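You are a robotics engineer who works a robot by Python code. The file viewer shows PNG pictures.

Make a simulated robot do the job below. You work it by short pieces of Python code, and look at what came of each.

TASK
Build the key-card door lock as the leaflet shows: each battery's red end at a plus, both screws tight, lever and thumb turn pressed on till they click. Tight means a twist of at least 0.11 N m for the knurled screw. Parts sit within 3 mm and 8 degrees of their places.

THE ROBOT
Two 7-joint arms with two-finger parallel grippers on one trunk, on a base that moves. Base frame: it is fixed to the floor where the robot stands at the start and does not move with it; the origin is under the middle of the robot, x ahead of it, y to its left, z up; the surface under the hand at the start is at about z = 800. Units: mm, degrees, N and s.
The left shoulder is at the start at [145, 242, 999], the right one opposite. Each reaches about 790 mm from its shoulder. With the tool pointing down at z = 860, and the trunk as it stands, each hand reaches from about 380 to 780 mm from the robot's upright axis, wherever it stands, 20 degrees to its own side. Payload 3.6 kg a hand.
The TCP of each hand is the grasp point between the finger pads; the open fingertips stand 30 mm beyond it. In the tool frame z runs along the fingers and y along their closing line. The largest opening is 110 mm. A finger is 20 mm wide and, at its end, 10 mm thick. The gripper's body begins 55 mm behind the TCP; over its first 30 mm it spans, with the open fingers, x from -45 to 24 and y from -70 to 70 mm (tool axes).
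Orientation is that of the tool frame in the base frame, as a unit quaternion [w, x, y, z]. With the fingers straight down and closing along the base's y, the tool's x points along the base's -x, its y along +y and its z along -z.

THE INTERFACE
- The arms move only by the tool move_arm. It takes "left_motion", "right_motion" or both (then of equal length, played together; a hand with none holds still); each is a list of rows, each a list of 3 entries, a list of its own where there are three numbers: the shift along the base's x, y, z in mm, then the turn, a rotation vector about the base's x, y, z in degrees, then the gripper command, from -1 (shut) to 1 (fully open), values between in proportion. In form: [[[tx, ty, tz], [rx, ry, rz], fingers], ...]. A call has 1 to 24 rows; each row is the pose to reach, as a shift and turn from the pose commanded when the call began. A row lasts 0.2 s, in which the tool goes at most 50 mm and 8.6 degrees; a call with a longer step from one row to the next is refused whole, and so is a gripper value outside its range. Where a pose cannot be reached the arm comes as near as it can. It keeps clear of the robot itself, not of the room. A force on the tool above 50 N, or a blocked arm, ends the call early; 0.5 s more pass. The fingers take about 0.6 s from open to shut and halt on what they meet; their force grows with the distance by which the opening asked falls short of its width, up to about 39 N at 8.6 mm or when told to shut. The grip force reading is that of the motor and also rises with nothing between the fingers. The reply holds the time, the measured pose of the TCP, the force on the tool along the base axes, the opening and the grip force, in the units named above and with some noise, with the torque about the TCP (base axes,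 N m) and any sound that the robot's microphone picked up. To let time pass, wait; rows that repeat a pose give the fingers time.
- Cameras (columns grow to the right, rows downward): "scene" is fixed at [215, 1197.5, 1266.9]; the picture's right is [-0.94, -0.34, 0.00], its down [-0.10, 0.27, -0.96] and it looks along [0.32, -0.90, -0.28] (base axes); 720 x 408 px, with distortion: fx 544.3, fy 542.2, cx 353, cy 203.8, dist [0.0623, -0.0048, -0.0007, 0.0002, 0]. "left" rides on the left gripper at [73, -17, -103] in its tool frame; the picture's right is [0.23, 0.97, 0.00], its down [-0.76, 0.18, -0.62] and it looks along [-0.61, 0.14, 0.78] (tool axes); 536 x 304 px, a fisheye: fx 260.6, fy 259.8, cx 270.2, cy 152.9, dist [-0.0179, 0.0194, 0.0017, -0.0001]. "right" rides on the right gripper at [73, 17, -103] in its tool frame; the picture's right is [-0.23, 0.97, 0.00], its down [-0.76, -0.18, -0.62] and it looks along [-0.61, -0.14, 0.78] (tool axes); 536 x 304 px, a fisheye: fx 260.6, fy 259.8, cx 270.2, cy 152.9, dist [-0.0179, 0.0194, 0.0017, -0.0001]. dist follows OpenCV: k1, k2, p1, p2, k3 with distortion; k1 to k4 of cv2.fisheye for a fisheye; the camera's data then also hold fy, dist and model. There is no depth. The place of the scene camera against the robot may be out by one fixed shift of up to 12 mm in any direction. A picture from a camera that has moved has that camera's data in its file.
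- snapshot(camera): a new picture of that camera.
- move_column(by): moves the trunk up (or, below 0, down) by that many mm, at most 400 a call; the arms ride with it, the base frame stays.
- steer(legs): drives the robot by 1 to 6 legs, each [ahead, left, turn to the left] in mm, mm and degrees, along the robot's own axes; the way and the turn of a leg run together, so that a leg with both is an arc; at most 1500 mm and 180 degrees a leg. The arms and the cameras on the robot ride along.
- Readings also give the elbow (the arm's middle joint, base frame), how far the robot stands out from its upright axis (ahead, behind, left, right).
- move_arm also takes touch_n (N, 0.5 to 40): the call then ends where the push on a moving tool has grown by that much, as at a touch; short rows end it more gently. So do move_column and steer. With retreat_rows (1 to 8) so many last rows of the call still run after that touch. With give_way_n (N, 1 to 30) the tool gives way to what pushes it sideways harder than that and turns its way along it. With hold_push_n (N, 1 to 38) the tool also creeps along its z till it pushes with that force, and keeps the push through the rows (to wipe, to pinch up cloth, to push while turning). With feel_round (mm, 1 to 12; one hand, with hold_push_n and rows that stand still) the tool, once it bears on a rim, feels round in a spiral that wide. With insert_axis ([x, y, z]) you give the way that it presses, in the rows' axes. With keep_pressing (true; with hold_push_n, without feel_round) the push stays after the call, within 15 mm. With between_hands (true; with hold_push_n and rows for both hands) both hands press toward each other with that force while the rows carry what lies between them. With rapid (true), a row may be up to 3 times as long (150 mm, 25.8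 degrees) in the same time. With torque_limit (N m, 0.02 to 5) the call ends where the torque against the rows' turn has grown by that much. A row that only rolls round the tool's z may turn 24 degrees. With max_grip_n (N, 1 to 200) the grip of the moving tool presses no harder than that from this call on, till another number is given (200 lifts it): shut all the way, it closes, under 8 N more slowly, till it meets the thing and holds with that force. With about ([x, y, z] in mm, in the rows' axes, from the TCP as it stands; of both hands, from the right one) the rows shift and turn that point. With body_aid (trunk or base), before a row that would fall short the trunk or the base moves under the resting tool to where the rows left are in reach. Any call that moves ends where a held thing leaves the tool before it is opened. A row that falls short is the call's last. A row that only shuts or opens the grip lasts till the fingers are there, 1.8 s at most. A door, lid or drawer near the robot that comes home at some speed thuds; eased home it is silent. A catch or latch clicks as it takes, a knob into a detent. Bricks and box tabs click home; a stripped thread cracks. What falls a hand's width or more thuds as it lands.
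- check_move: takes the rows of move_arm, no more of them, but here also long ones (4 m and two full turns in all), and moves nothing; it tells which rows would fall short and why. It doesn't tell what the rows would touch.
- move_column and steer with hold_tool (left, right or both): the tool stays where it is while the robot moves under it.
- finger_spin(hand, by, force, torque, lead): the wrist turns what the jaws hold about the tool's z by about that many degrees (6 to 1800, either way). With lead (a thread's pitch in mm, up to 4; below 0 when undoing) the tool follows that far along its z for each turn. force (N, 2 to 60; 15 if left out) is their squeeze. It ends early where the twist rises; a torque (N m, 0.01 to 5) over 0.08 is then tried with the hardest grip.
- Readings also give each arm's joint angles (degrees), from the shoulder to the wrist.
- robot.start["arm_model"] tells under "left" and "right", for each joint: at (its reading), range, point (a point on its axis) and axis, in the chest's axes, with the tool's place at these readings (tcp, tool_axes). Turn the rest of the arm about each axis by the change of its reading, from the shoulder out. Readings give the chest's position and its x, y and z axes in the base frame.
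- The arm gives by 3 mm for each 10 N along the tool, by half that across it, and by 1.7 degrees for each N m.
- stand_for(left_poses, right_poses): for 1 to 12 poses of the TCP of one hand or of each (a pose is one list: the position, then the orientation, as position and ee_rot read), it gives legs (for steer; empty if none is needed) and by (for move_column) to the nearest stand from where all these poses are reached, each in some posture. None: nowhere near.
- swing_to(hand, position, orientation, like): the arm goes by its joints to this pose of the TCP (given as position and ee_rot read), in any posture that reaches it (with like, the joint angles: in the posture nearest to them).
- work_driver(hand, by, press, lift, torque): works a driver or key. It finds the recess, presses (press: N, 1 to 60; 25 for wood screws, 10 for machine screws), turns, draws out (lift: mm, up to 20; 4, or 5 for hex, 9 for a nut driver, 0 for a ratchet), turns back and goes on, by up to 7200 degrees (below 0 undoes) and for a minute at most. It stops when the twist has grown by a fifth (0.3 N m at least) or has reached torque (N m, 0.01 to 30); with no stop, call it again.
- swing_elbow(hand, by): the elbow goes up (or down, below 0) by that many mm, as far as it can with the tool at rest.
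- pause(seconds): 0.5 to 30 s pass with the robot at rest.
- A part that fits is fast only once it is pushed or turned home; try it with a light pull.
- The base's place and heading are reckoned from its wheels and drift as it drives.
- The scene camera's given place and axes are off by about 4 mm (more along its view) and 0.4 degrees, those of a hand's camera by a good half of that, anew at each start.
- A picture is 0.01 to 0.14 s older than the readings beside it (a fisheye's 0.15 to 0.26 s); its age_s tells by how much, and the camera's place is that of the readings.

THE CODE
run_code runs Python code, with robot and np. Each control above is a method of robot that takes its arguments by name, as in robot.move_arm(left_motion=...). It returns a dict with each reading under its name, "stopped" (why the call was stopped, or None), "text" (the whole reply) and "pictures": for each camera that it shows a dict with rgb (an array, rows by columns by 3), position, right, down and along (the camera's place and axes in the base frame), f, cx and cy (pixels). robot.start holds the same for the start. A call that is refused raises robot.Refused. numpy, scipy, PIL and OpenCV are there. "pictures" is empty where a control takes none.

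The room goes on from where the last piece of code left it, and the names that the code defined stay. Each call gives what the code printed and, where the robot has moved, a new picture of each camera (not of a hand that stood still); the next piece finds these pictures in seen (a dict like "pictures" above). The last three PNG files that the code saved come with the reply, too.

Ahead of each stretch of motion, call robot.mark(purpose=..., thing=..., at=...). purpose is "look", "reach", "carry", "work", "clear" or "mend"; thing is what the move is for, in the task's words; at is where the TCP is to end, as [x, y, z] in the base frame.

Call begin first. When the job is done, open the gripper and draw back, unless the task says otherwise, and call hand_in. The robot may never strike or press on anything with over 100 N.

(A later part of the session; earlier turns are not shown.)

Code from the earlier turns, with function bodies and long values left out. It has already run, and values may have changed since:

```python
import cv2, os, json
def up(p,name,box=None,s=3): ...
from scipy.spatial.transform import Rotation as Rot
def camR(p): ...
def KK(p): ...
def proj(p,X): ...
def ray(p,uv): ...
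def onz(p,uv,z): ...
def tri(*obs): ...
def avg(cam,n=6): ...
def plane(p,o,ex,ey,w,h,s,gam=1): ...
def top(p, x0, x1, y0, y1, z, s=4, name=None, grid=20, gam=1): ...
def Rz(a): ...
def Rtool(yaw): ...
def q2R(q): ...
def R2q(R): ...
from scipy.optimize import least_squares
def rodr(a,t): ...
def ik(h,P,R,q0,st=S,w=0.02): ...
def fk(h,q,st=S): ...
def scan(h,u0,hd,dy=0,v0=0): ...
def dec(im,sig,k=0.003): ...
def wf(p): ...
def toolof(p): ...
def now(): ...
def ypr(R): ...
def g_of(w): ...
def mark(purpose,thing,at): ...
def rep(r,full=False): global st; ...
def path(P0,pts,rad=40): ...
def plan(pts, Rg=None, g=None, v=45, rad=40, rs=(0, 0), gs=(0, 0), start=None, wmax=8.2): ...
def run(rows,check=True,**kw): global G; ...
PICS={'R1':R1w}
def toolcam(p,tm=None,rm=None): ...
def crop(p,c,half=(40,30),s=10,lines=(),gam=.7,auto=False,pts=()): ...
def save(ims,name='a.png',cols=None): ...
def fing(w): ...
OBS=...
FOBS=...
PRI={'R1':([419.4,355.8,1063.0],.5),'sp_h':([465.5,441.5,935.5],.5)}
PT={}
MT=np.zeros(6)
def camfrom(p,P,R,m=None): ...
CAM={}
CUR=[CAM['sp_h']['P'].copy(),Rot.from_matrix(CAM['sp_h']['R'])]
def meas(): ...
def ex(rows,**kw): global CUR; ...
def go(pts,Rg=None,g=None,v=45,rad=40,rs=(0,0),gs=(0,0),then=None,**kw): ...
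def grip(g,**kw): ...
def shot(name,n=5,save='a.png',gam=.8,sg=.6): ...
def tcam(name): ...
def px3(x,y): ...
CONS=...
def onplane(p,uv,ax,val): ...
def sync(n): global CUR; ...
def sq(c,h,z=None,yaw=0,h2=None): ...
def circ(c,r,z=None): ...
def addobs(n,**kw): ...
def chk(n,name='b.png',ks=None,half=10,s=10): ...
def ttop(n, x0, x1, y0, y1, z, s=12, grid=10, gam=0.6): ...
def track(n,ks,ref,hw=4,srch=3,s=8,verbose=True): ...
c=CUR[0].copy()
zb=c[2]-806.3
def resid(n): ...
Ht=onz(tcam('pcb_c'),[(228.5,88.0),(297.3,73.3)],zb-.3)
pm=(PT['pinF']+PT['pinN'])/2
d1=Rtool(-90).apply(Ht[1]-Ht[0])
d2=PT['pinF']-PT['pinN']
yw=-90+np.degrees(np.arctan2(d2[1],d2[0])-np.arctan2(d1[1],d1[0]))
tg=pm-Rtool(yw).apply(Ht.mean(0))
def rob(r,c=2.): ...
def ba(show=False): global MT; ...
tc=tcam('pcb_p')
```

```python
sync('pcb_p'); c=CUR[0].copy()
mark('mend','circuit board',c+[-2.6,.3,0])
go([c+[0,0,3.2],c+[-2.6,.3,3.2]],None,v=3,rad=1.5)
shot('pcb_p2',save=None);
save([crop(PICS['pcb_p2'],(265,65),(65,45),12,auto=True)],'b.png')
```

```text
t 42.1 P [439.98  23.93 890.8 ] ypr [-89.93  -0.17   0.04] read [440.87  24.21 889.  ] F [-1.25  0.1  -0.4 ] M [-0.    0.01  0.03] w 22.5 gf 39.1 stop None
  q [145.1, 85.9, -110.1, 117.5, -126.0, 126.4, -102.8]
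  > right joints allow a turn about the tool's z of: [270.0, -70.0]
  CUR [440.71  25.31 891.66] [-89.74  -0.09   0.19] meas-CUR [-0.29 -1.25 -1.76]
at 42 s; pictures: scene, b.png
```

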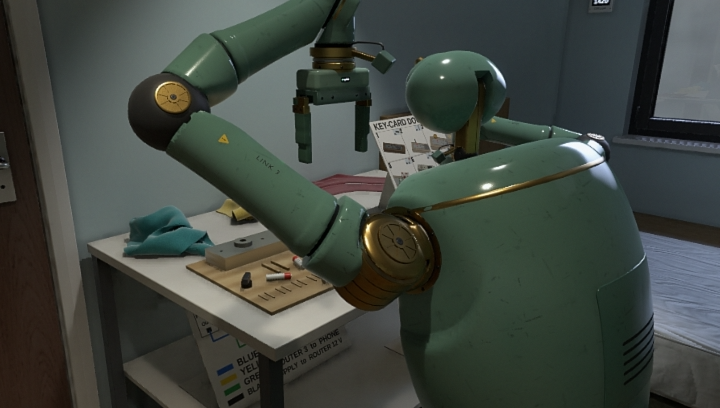

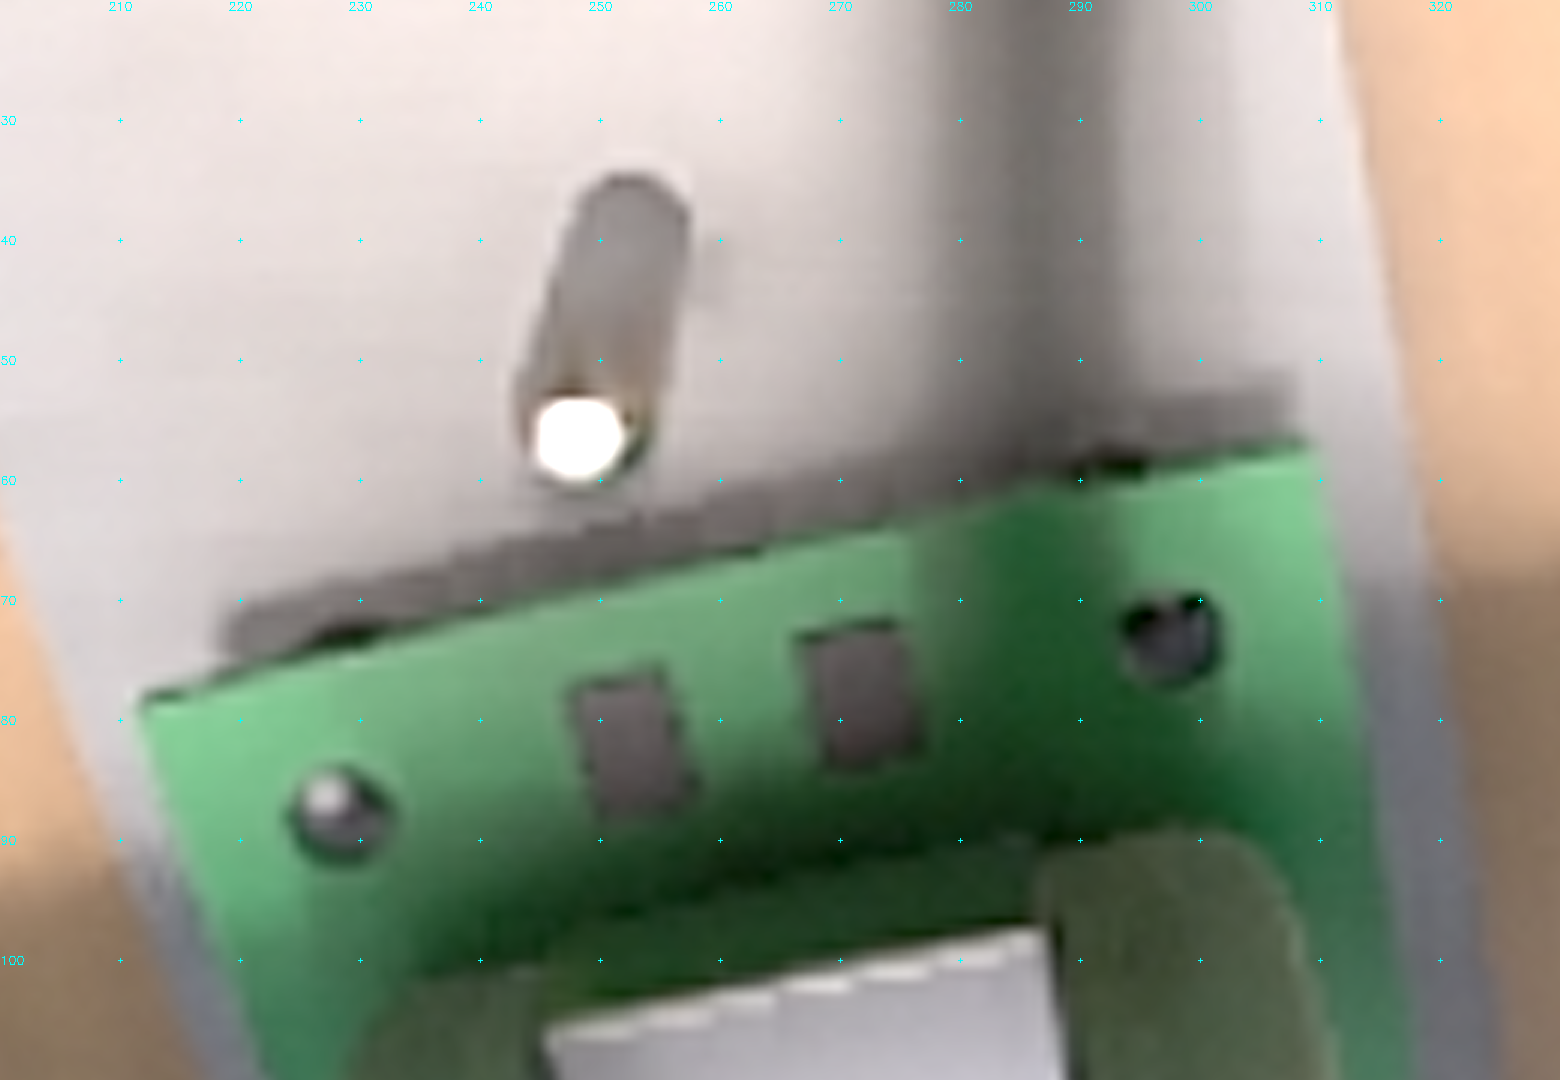

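```python
pn=onz(tc,(227.2,86.0),36.8); print(pn); e=pn[:2]-[18.48,-20.41]; print(e)
c=CUR[0].copy(); c[2]=890; CUR[0]=c.copy()
mark('carry','circuit board',[c[0]+e[1],c[1]+e[0],880])
go([c+[e[1],e[0],-.3],c+[e[1],e[0],-15]],None,v=2.5,rad=.5,touch_n=6)
shot('pcb_in');
save([crop(PICS['pcb_in'],(265,65),(65,45),12,auto=True)],'b.png')
```

```text
[ 18.64 -21.51  36.8 ]
[ 0.16 -1.1 ]
t 44.0 P [439.97  25.47 879.82] ypr [-89.8   -0.21  -0.06] read [441.19  25.45 879.9 ] F [0.41 0.07 1.8 ] M [-0.04  0.05  0.01] w 22.5 gf 38.6 stop stopped in row 7 (right hand): the force on the tool changed by as much as was asked; the commanded pose now lies on the row's line, as far along as the tool got
  q [143.6, 86.3, -110.3, 118.0, -125.7, 124.4, -101.7]
  > right joints allow a turn about the tool's z of: [270.0, -70.0]
  > stopped in row 7 (right hand): the force on the tool changed by as much as was asked; the commanded pose now lies on the row's line, as far along as the tool got
  CUR [440.58  25.46 879.86] [-89.81  -0.21   0.04] meas-CUR [0. 0. 0.]
at 44 s; pictures: scene, right, a.png, b.png
```

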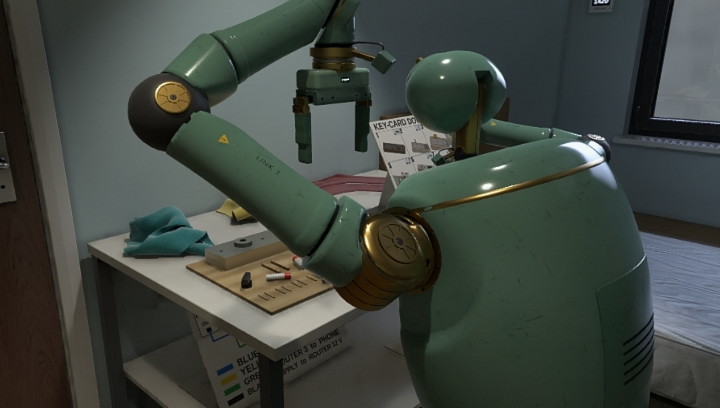

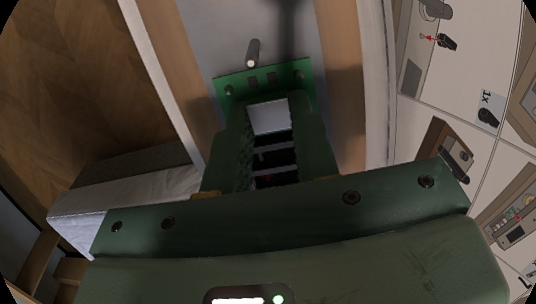

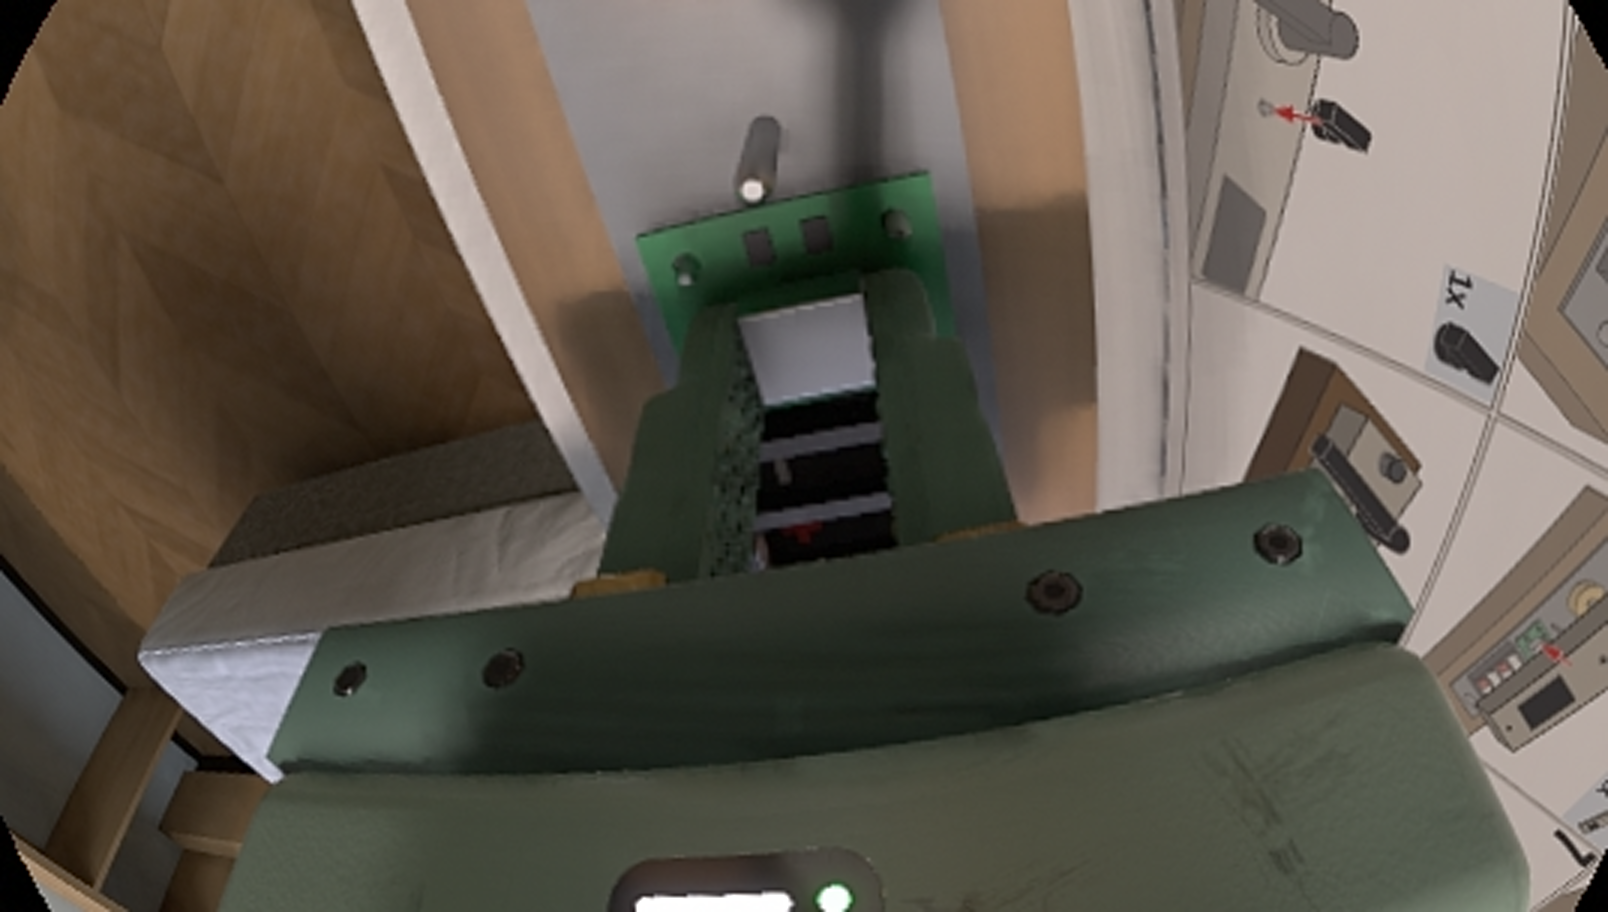

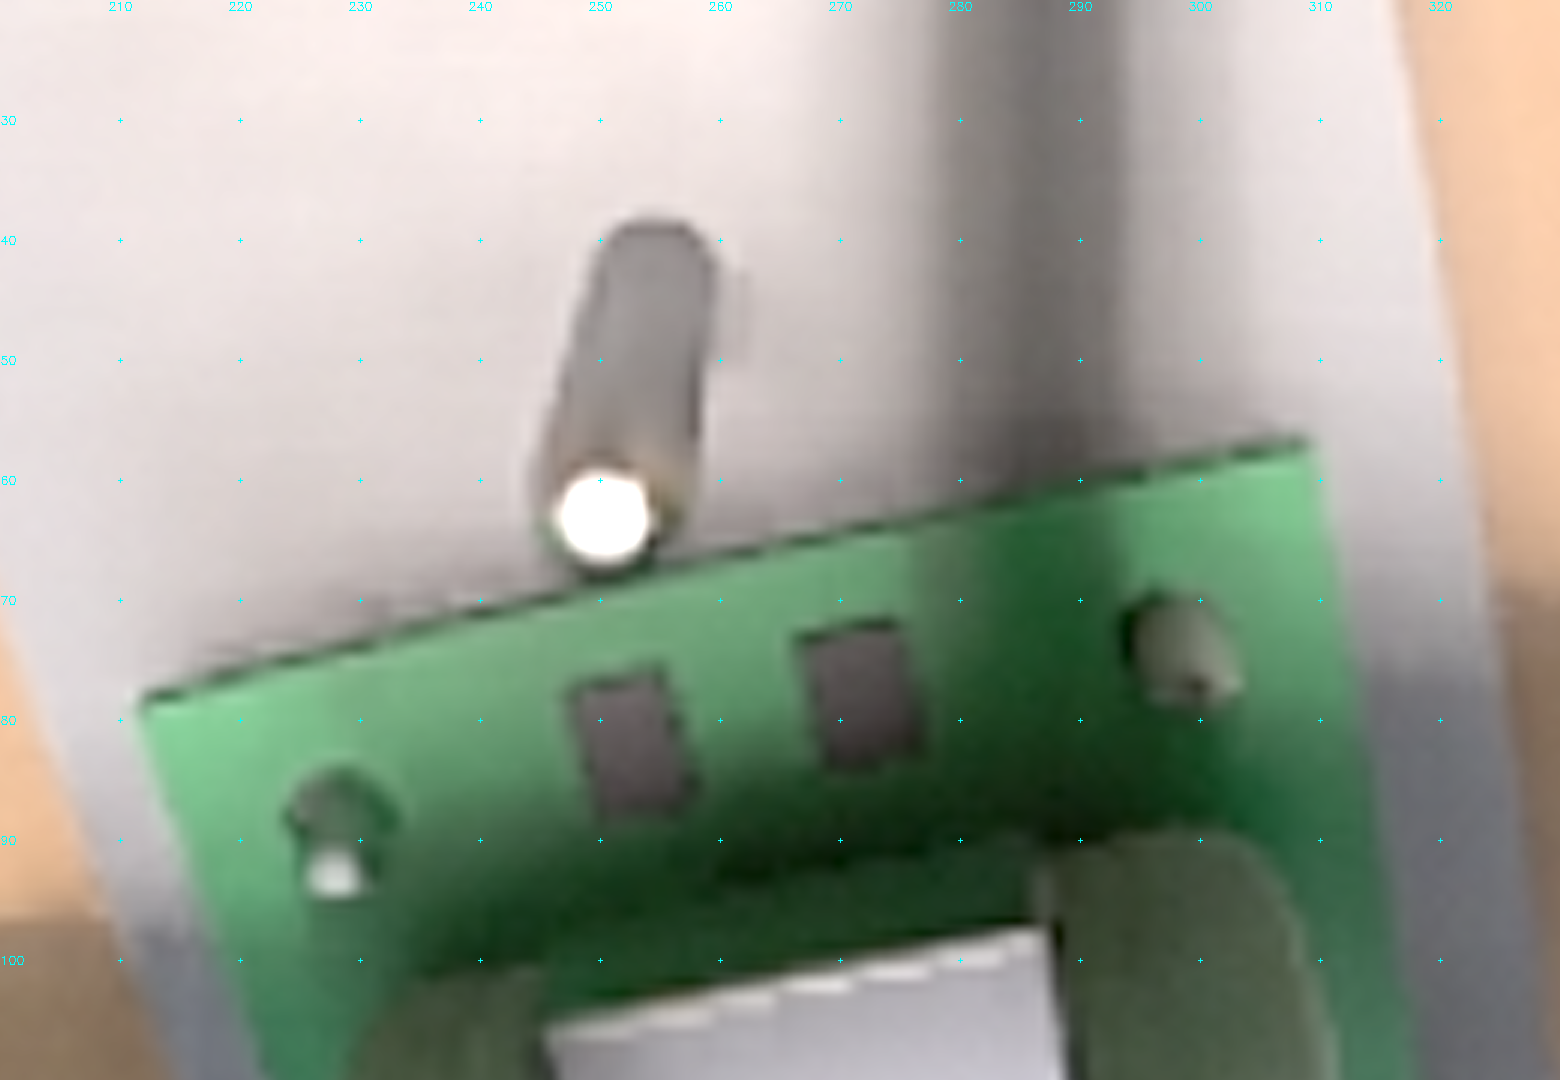

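```python
save([crop(PICS['hub_in'],(486,80),(50,50),12,gam=.5)],'a.png')
save([crop(PICS['hub_p'],(450,55),(50,42),14,gam=.5)],'b.png')
save([top(CAM[n],400,480,-95,10,850,8,grid=10,gam=.5) for n in ('R0','hub_p','hub_in','R1')],'c.png',2)
```

```text
at 44 s; pictures: a.png, b.png, c.png
```

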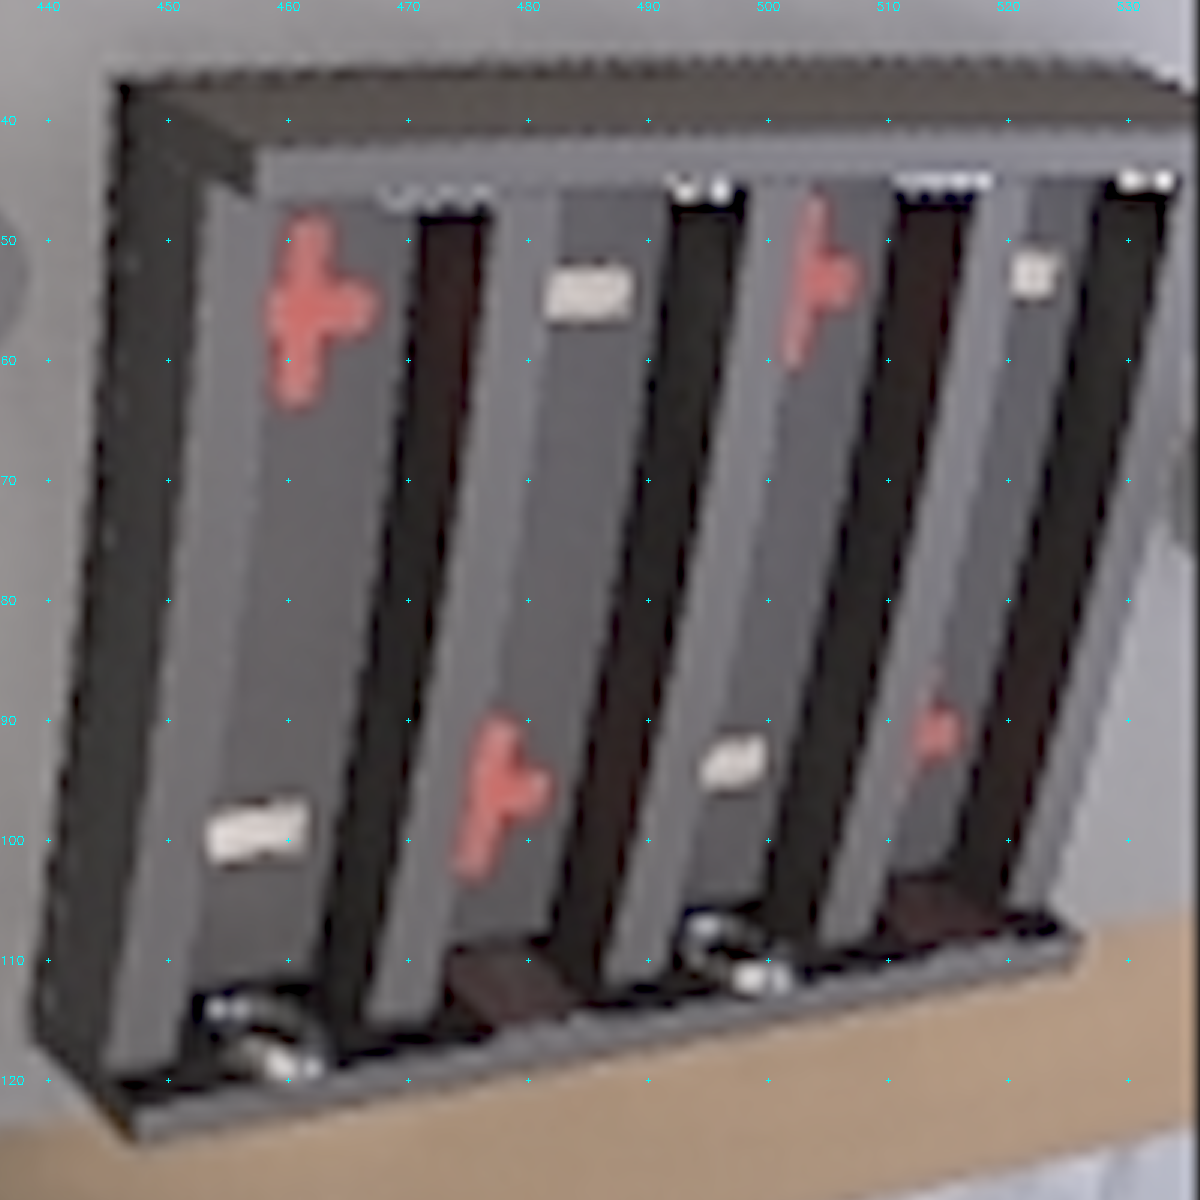

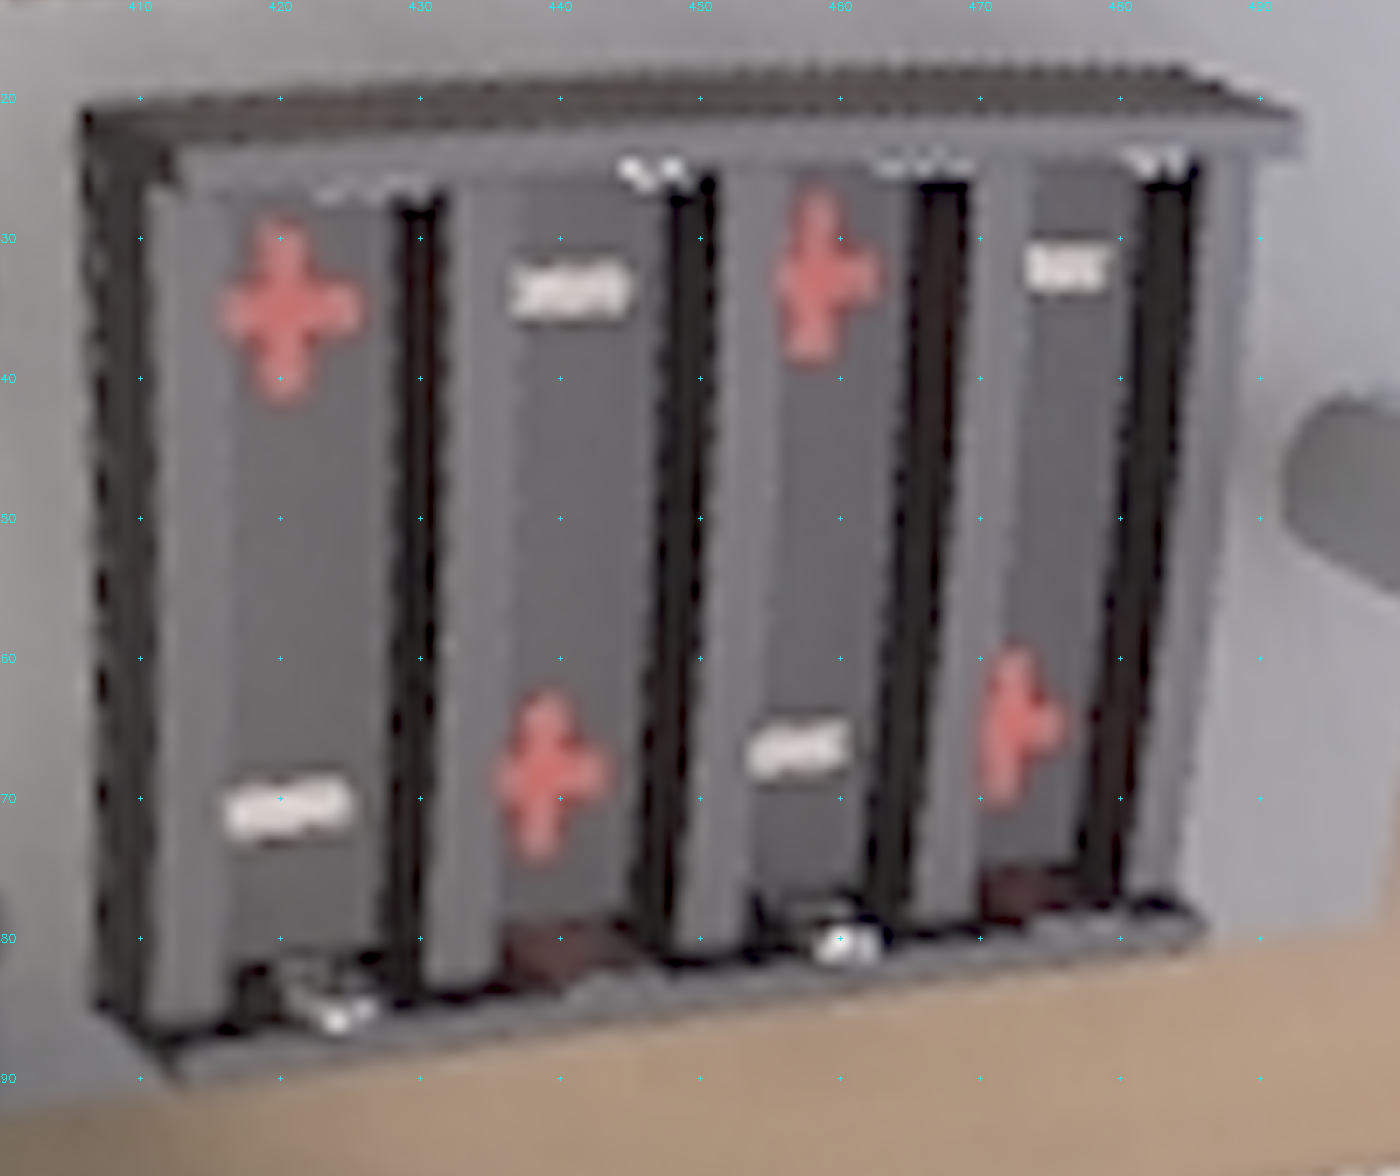

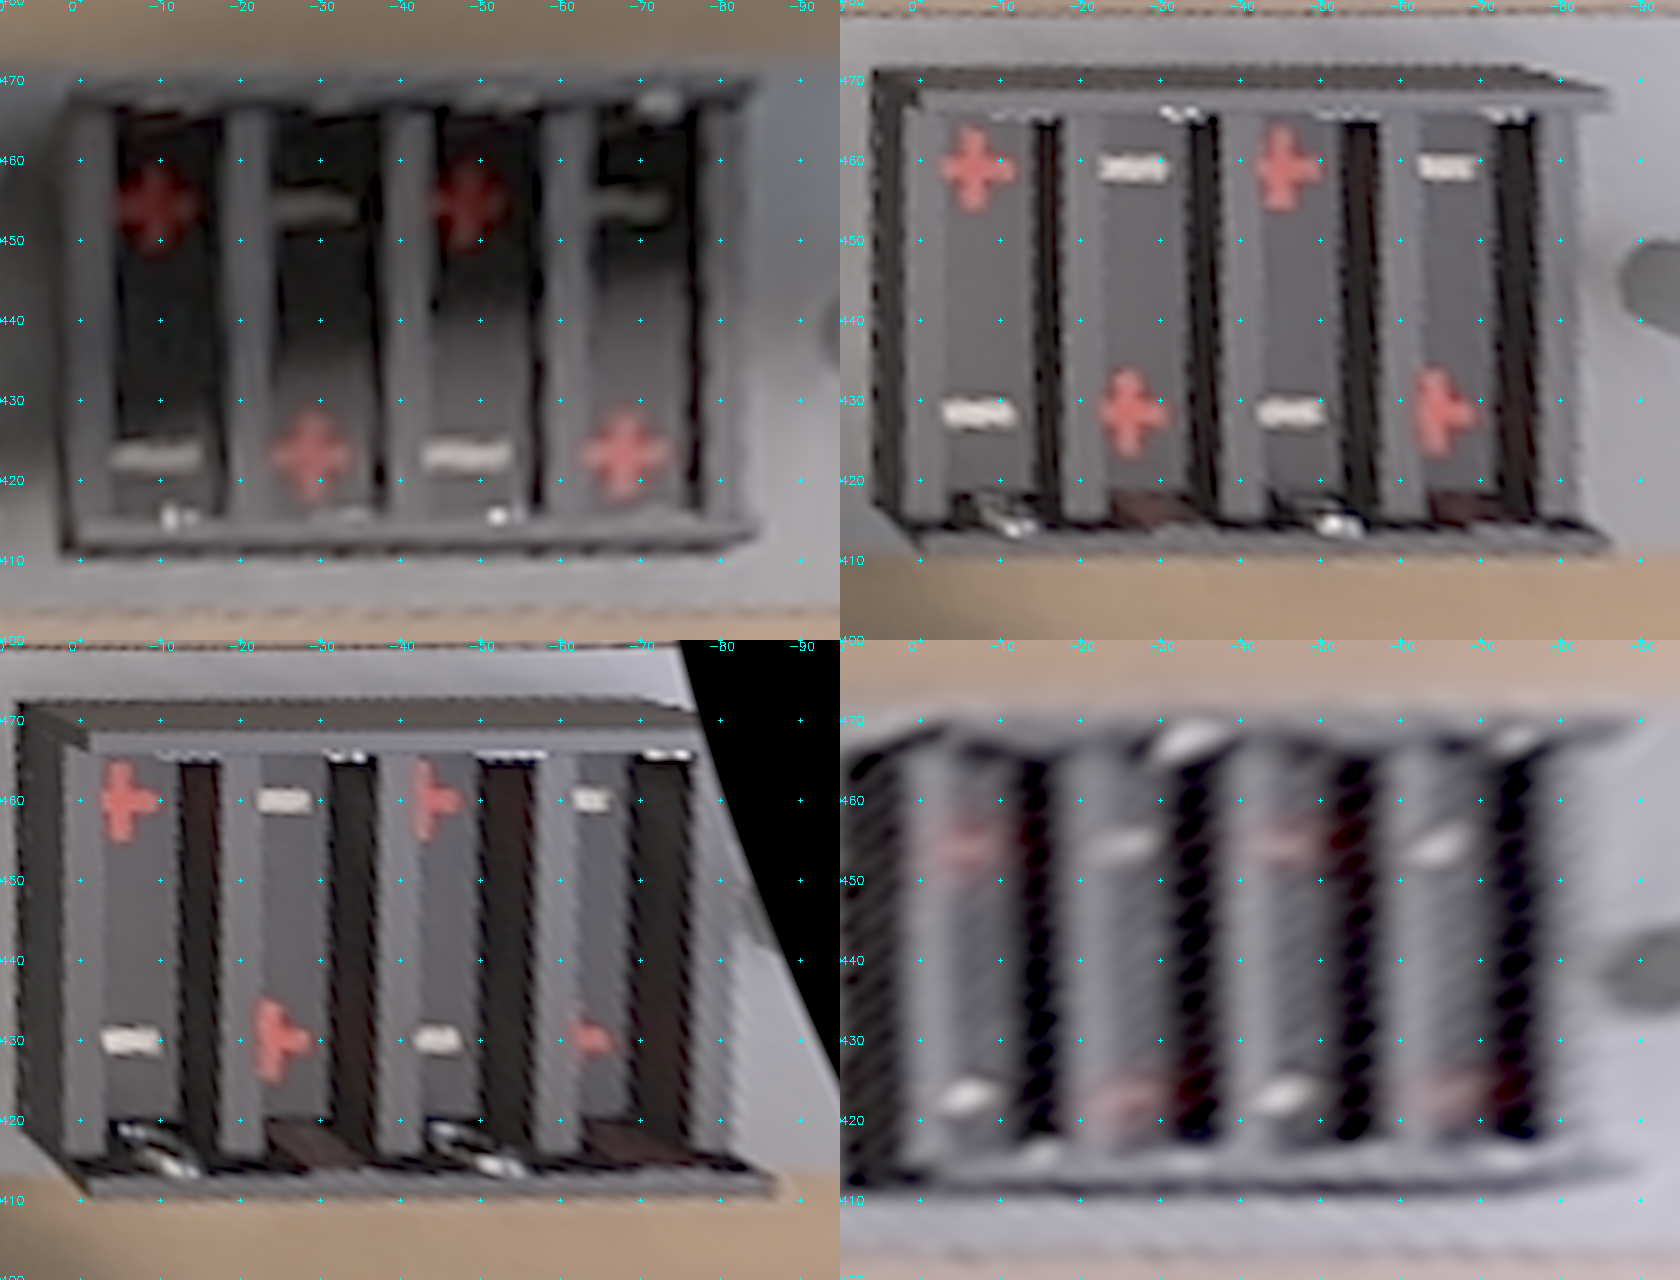

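```python
def batlines(c,ang,L=49.2,r=7.1,pitch=0):
    # c: centre of overall length (with nub); ang: direction of red end
    a=Rot.from_euler('yz',[pitch,ang],degrees=True); t=np.linspace(0,2*np.pi,17); out=[]
    for x,rr in [(-25.25,r),(L-25.25,r),(25.25,2.6)]:
        out.append(np.array(c)+a.apply(np.c_[0*t+x,rr*np.cos(t),rr*np.sin(t)]))
    return out
BAT={'B1':([436,485.5,812],-91.5),'B2':([517,560,812],-123.5),'B3':([544,481.5,812],-17.5),'B4':([588,342,812],-122)}
def showbat(k,n,c=None,ang=None,half=36,s=7):
    c0,a0=BAT[k]; c=c0 if c is None else c; ang=a0 if ang is None else ang; p=CAM[n] if isinstance(n,str) else n
    x0,y0=int(c[0]),int(c[1]); im=top(p,x0-half,x0+half,y0-half,y0+half,c[2],s,grid=10,gam=.7)
    for L in batlines(c,ang):
        X=onz(p,proj(p,L),c[2]); cv2.polylines(im,[(np.c_[y0+half-X[:,1],x0+half-X[:,0]]*s*16).astype(np.int32)],False,(0,0,255),1,cv2.LINE_AA,4)
    return im
save([showbat('B1','sp_g'),showbat('B2','hub_h'),showbat('B3','hub_h'),showbat('B4','R1'),showbat('B2','R1'),showbat('B3','sp_g')],'a.png',3)
```

```text
at 44 s; pictures: a.png
```

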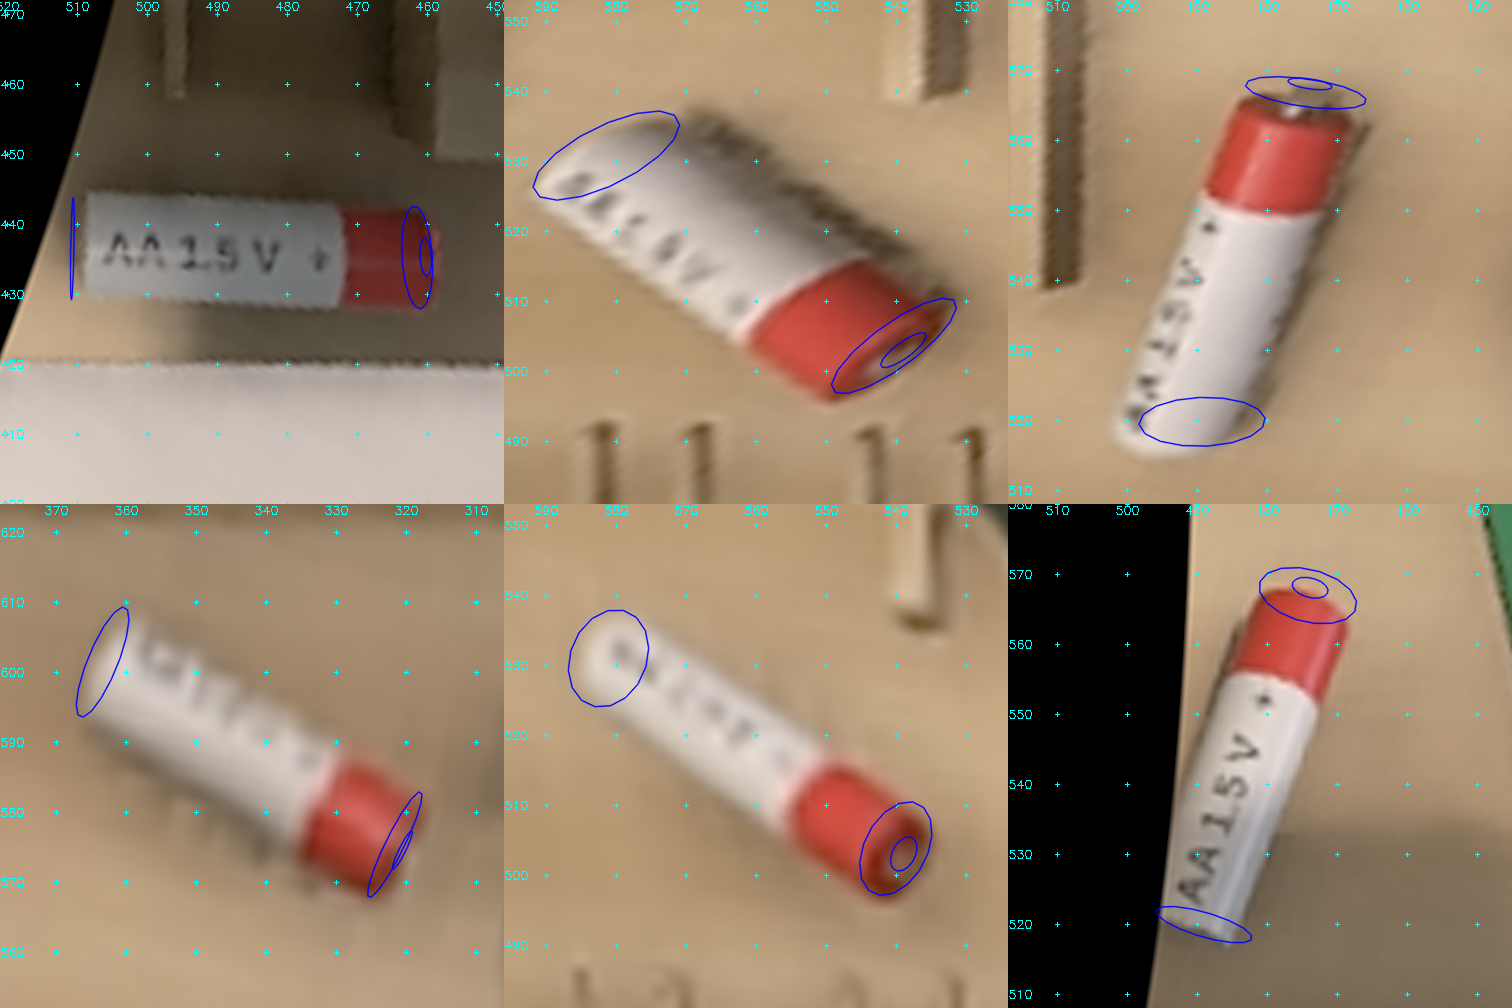

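```python
BAT={'B1':([436.3,483.5,812],-91.5),'B2':([516,560,812],-123.5),'B3':([541.7,483.3,812],-18),'B4':([587.5,341.5,812],-122)}
c=CUR[0].copy(); b=BAT['B3'][0]
mark('clear','circuit board',c+[0,0,60]); grip(g_of(31))
mark('reach','battery',[b[0],b[1],839])
go([[c[0],c[1],945],[b[0],b[1],935],[b[0],b[1],862]],-198,g_of(27),rad=[22,55],rs=(40,15),gs=(80,20))
shot('b3_h'); save([showbat('B3','b3_h',s=10)],'b.png')
```

```text
t 44.6 P [440.    25.42 881.42] ypr [-89.73  -0.01  -0.09] read [440.24  25.13 879.8 ] F [-0.61  0.39  1.8 ] M [ 0.01 -0.01  0.01] w 30.8 gf 0.1 stop None
  q [143.6, 86.2, -110.3, 118.1, -125.7, 124.5, -101.5]
  > right_mean force: [-0.11, -0.14, 1.69]
  > right joints allow a turn about the tool's z of: [270.0, -70.0]
  CUR [440.58  25.46 879.86] [-89.81  -0.21   0.04] meas-CUR [-0.46 -0.18  0.75]
t 48.4 P [538.18 483.83 862.78] ypr [161.83  -0.05   0.2 ] read [538.46 483.84 862.8 ] F [-0.01 -0.22 -0.1 ] M [-0.   -0.02  0.02] w 27.8 gf 0.0 stop None
  q [115.5, 5.4, -86.1, 83.5, -124.7, 116.2, 57.8]
  > right joints allow a turn about the tool's z of: [130.0, -230.0]
  CUR [541.7 483.3 862. ] [162.   0.  -0.] meas-CUR [-3.38  0.53  0.79]
at 48 s; pictures: scene, right, a.png, b.png
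```

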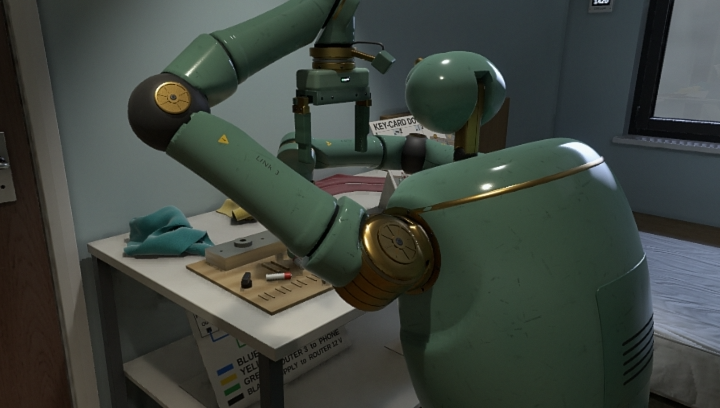

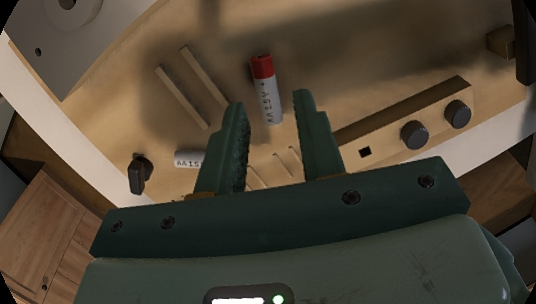

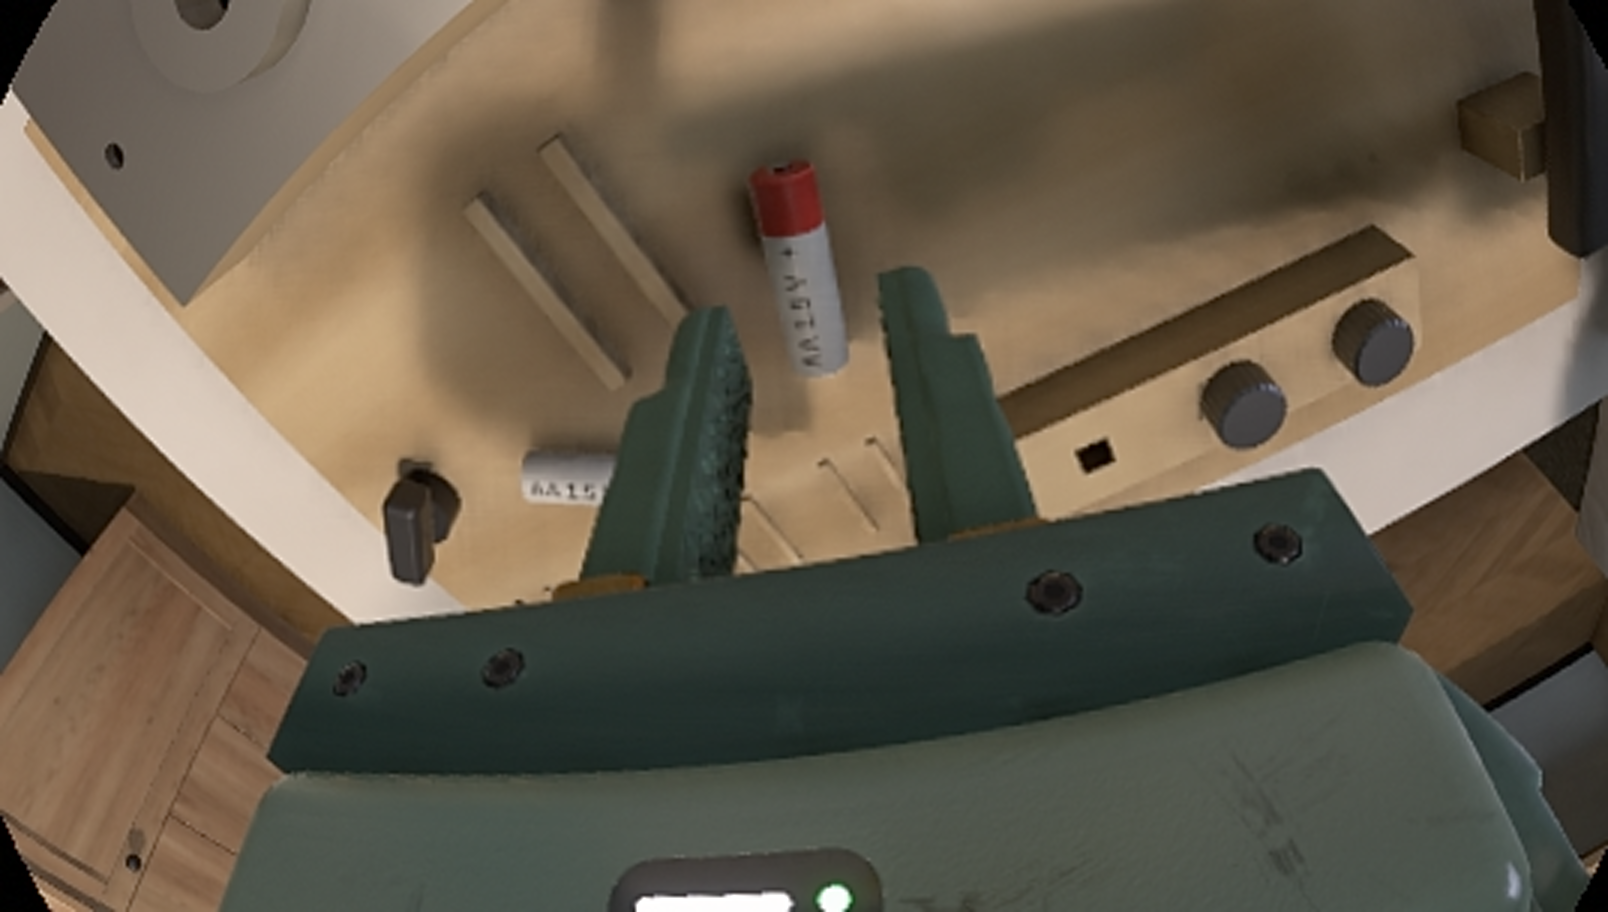

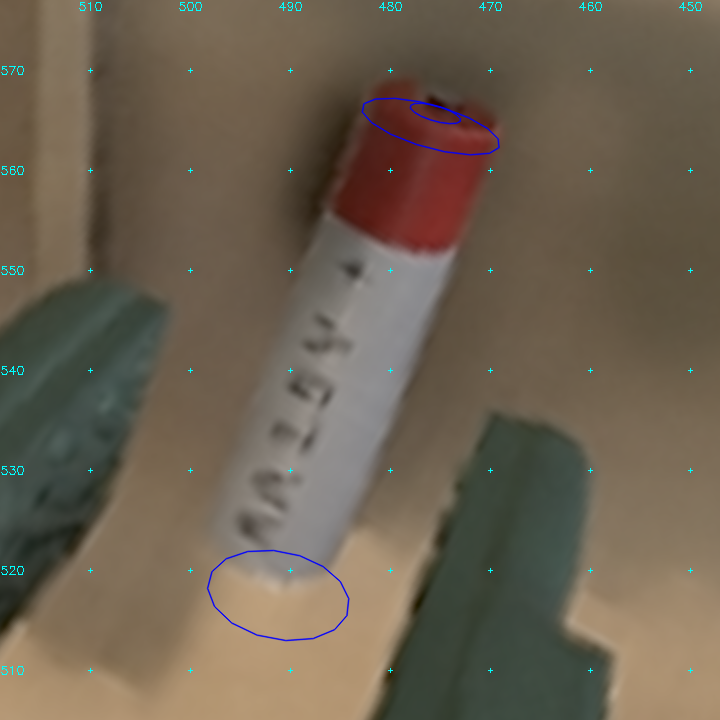

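```python
addobs('b3_h',rackh=(1094,456),scr1=(1253,419),scr2=(1384,357),rgA=(538,153),rgB=(463,211),rgC=(609,394))
addobs('hub_h',rgA=(187,155),rgB=(139,183),rgC=(221,349))
addobs('hub_g',rgA=(83,234),rgB=(38,264),rgC=(143,446))
ba(); resid('b3_h'); print([PT[k] for k in ('rgA','rgB','rgC')])
c,a=BAT['B3']
save([crop(CAM[n],proj(CAM[n],c),(42,42),6,lines=batlines(c,a)) for n in ('b3_h','hub_h','hub_g','sp_g','hub_c','sp_h')],'a.png',3)
```

```text
b3_h [539.23 481.92 866.32] [161.81   0.02   0.11] [('rackh', [0.3, 0.5]), ('scr1', [0.5, 0.5]), ('scr2', [0.9, 0.1]), ('rgA', [-0.2, -0.1]), ('rgB', [-0.4, -0.5]), ('rgC', [0.1, 0.4])]
[array([597.22, 514.39, 812.56]), array([597.97, 536.94, 813.68]), array([540.52, 538.63, 814.87])]
at 48 s; pictures: a.png
```

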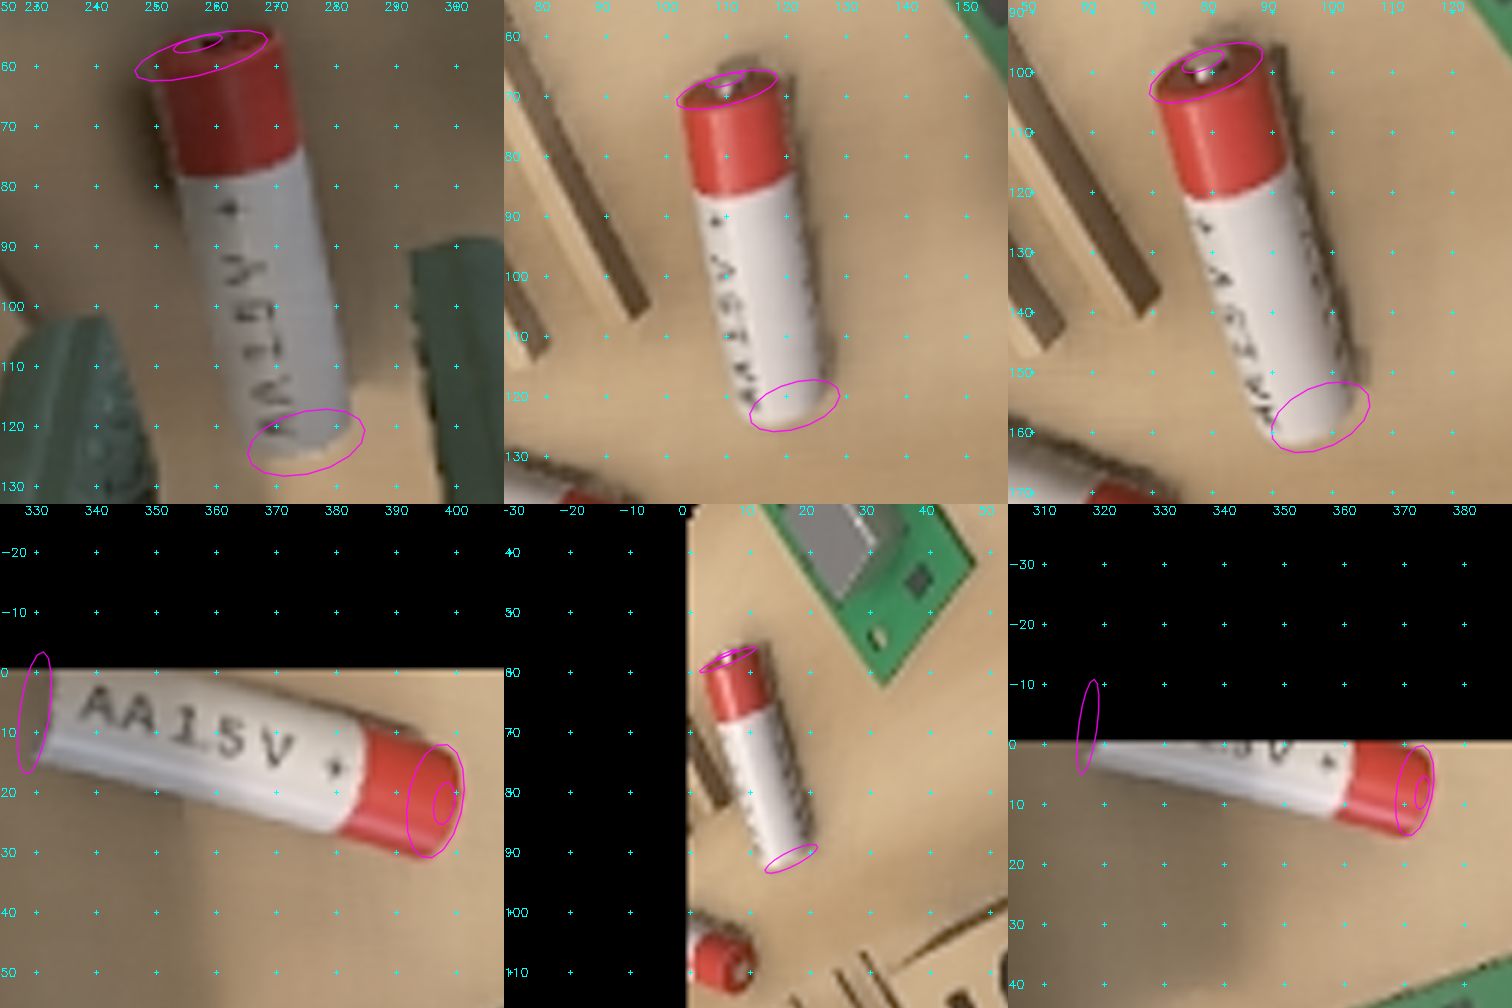

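```python
print([robot.snapshot(camera='right')['pictures']['right']['age_s'] for i in range(4)])
old=PICS['b3_h']
def settle(): rep(robot.pause(seconds=.5))
settle(); shot('b3_h2',save=None)
save([crop(p,(265,90),(42,42),8) for p in (old,PICS['b3_h2'])],'a.png')
```

```text
[0.213, 0.213, 0.213, 0.213]
t 48.9 P [538.12 483.73 863.04] ypr [161.95  -0.11   0.25] read [538.37 483.8  863.1 ] F [ 0.21 -0.23 -0.9 ] M [-0.03 -0.   -0.01] w 27.8 gf 0.0 stop None
  q [115.5, 5.5, -86.1, 83.6, -124.7, 116.2, 57.7]
  > right_mean force: [0.11, 0.03, 0.23]
at 49 s; pictures: scene, a.png
```

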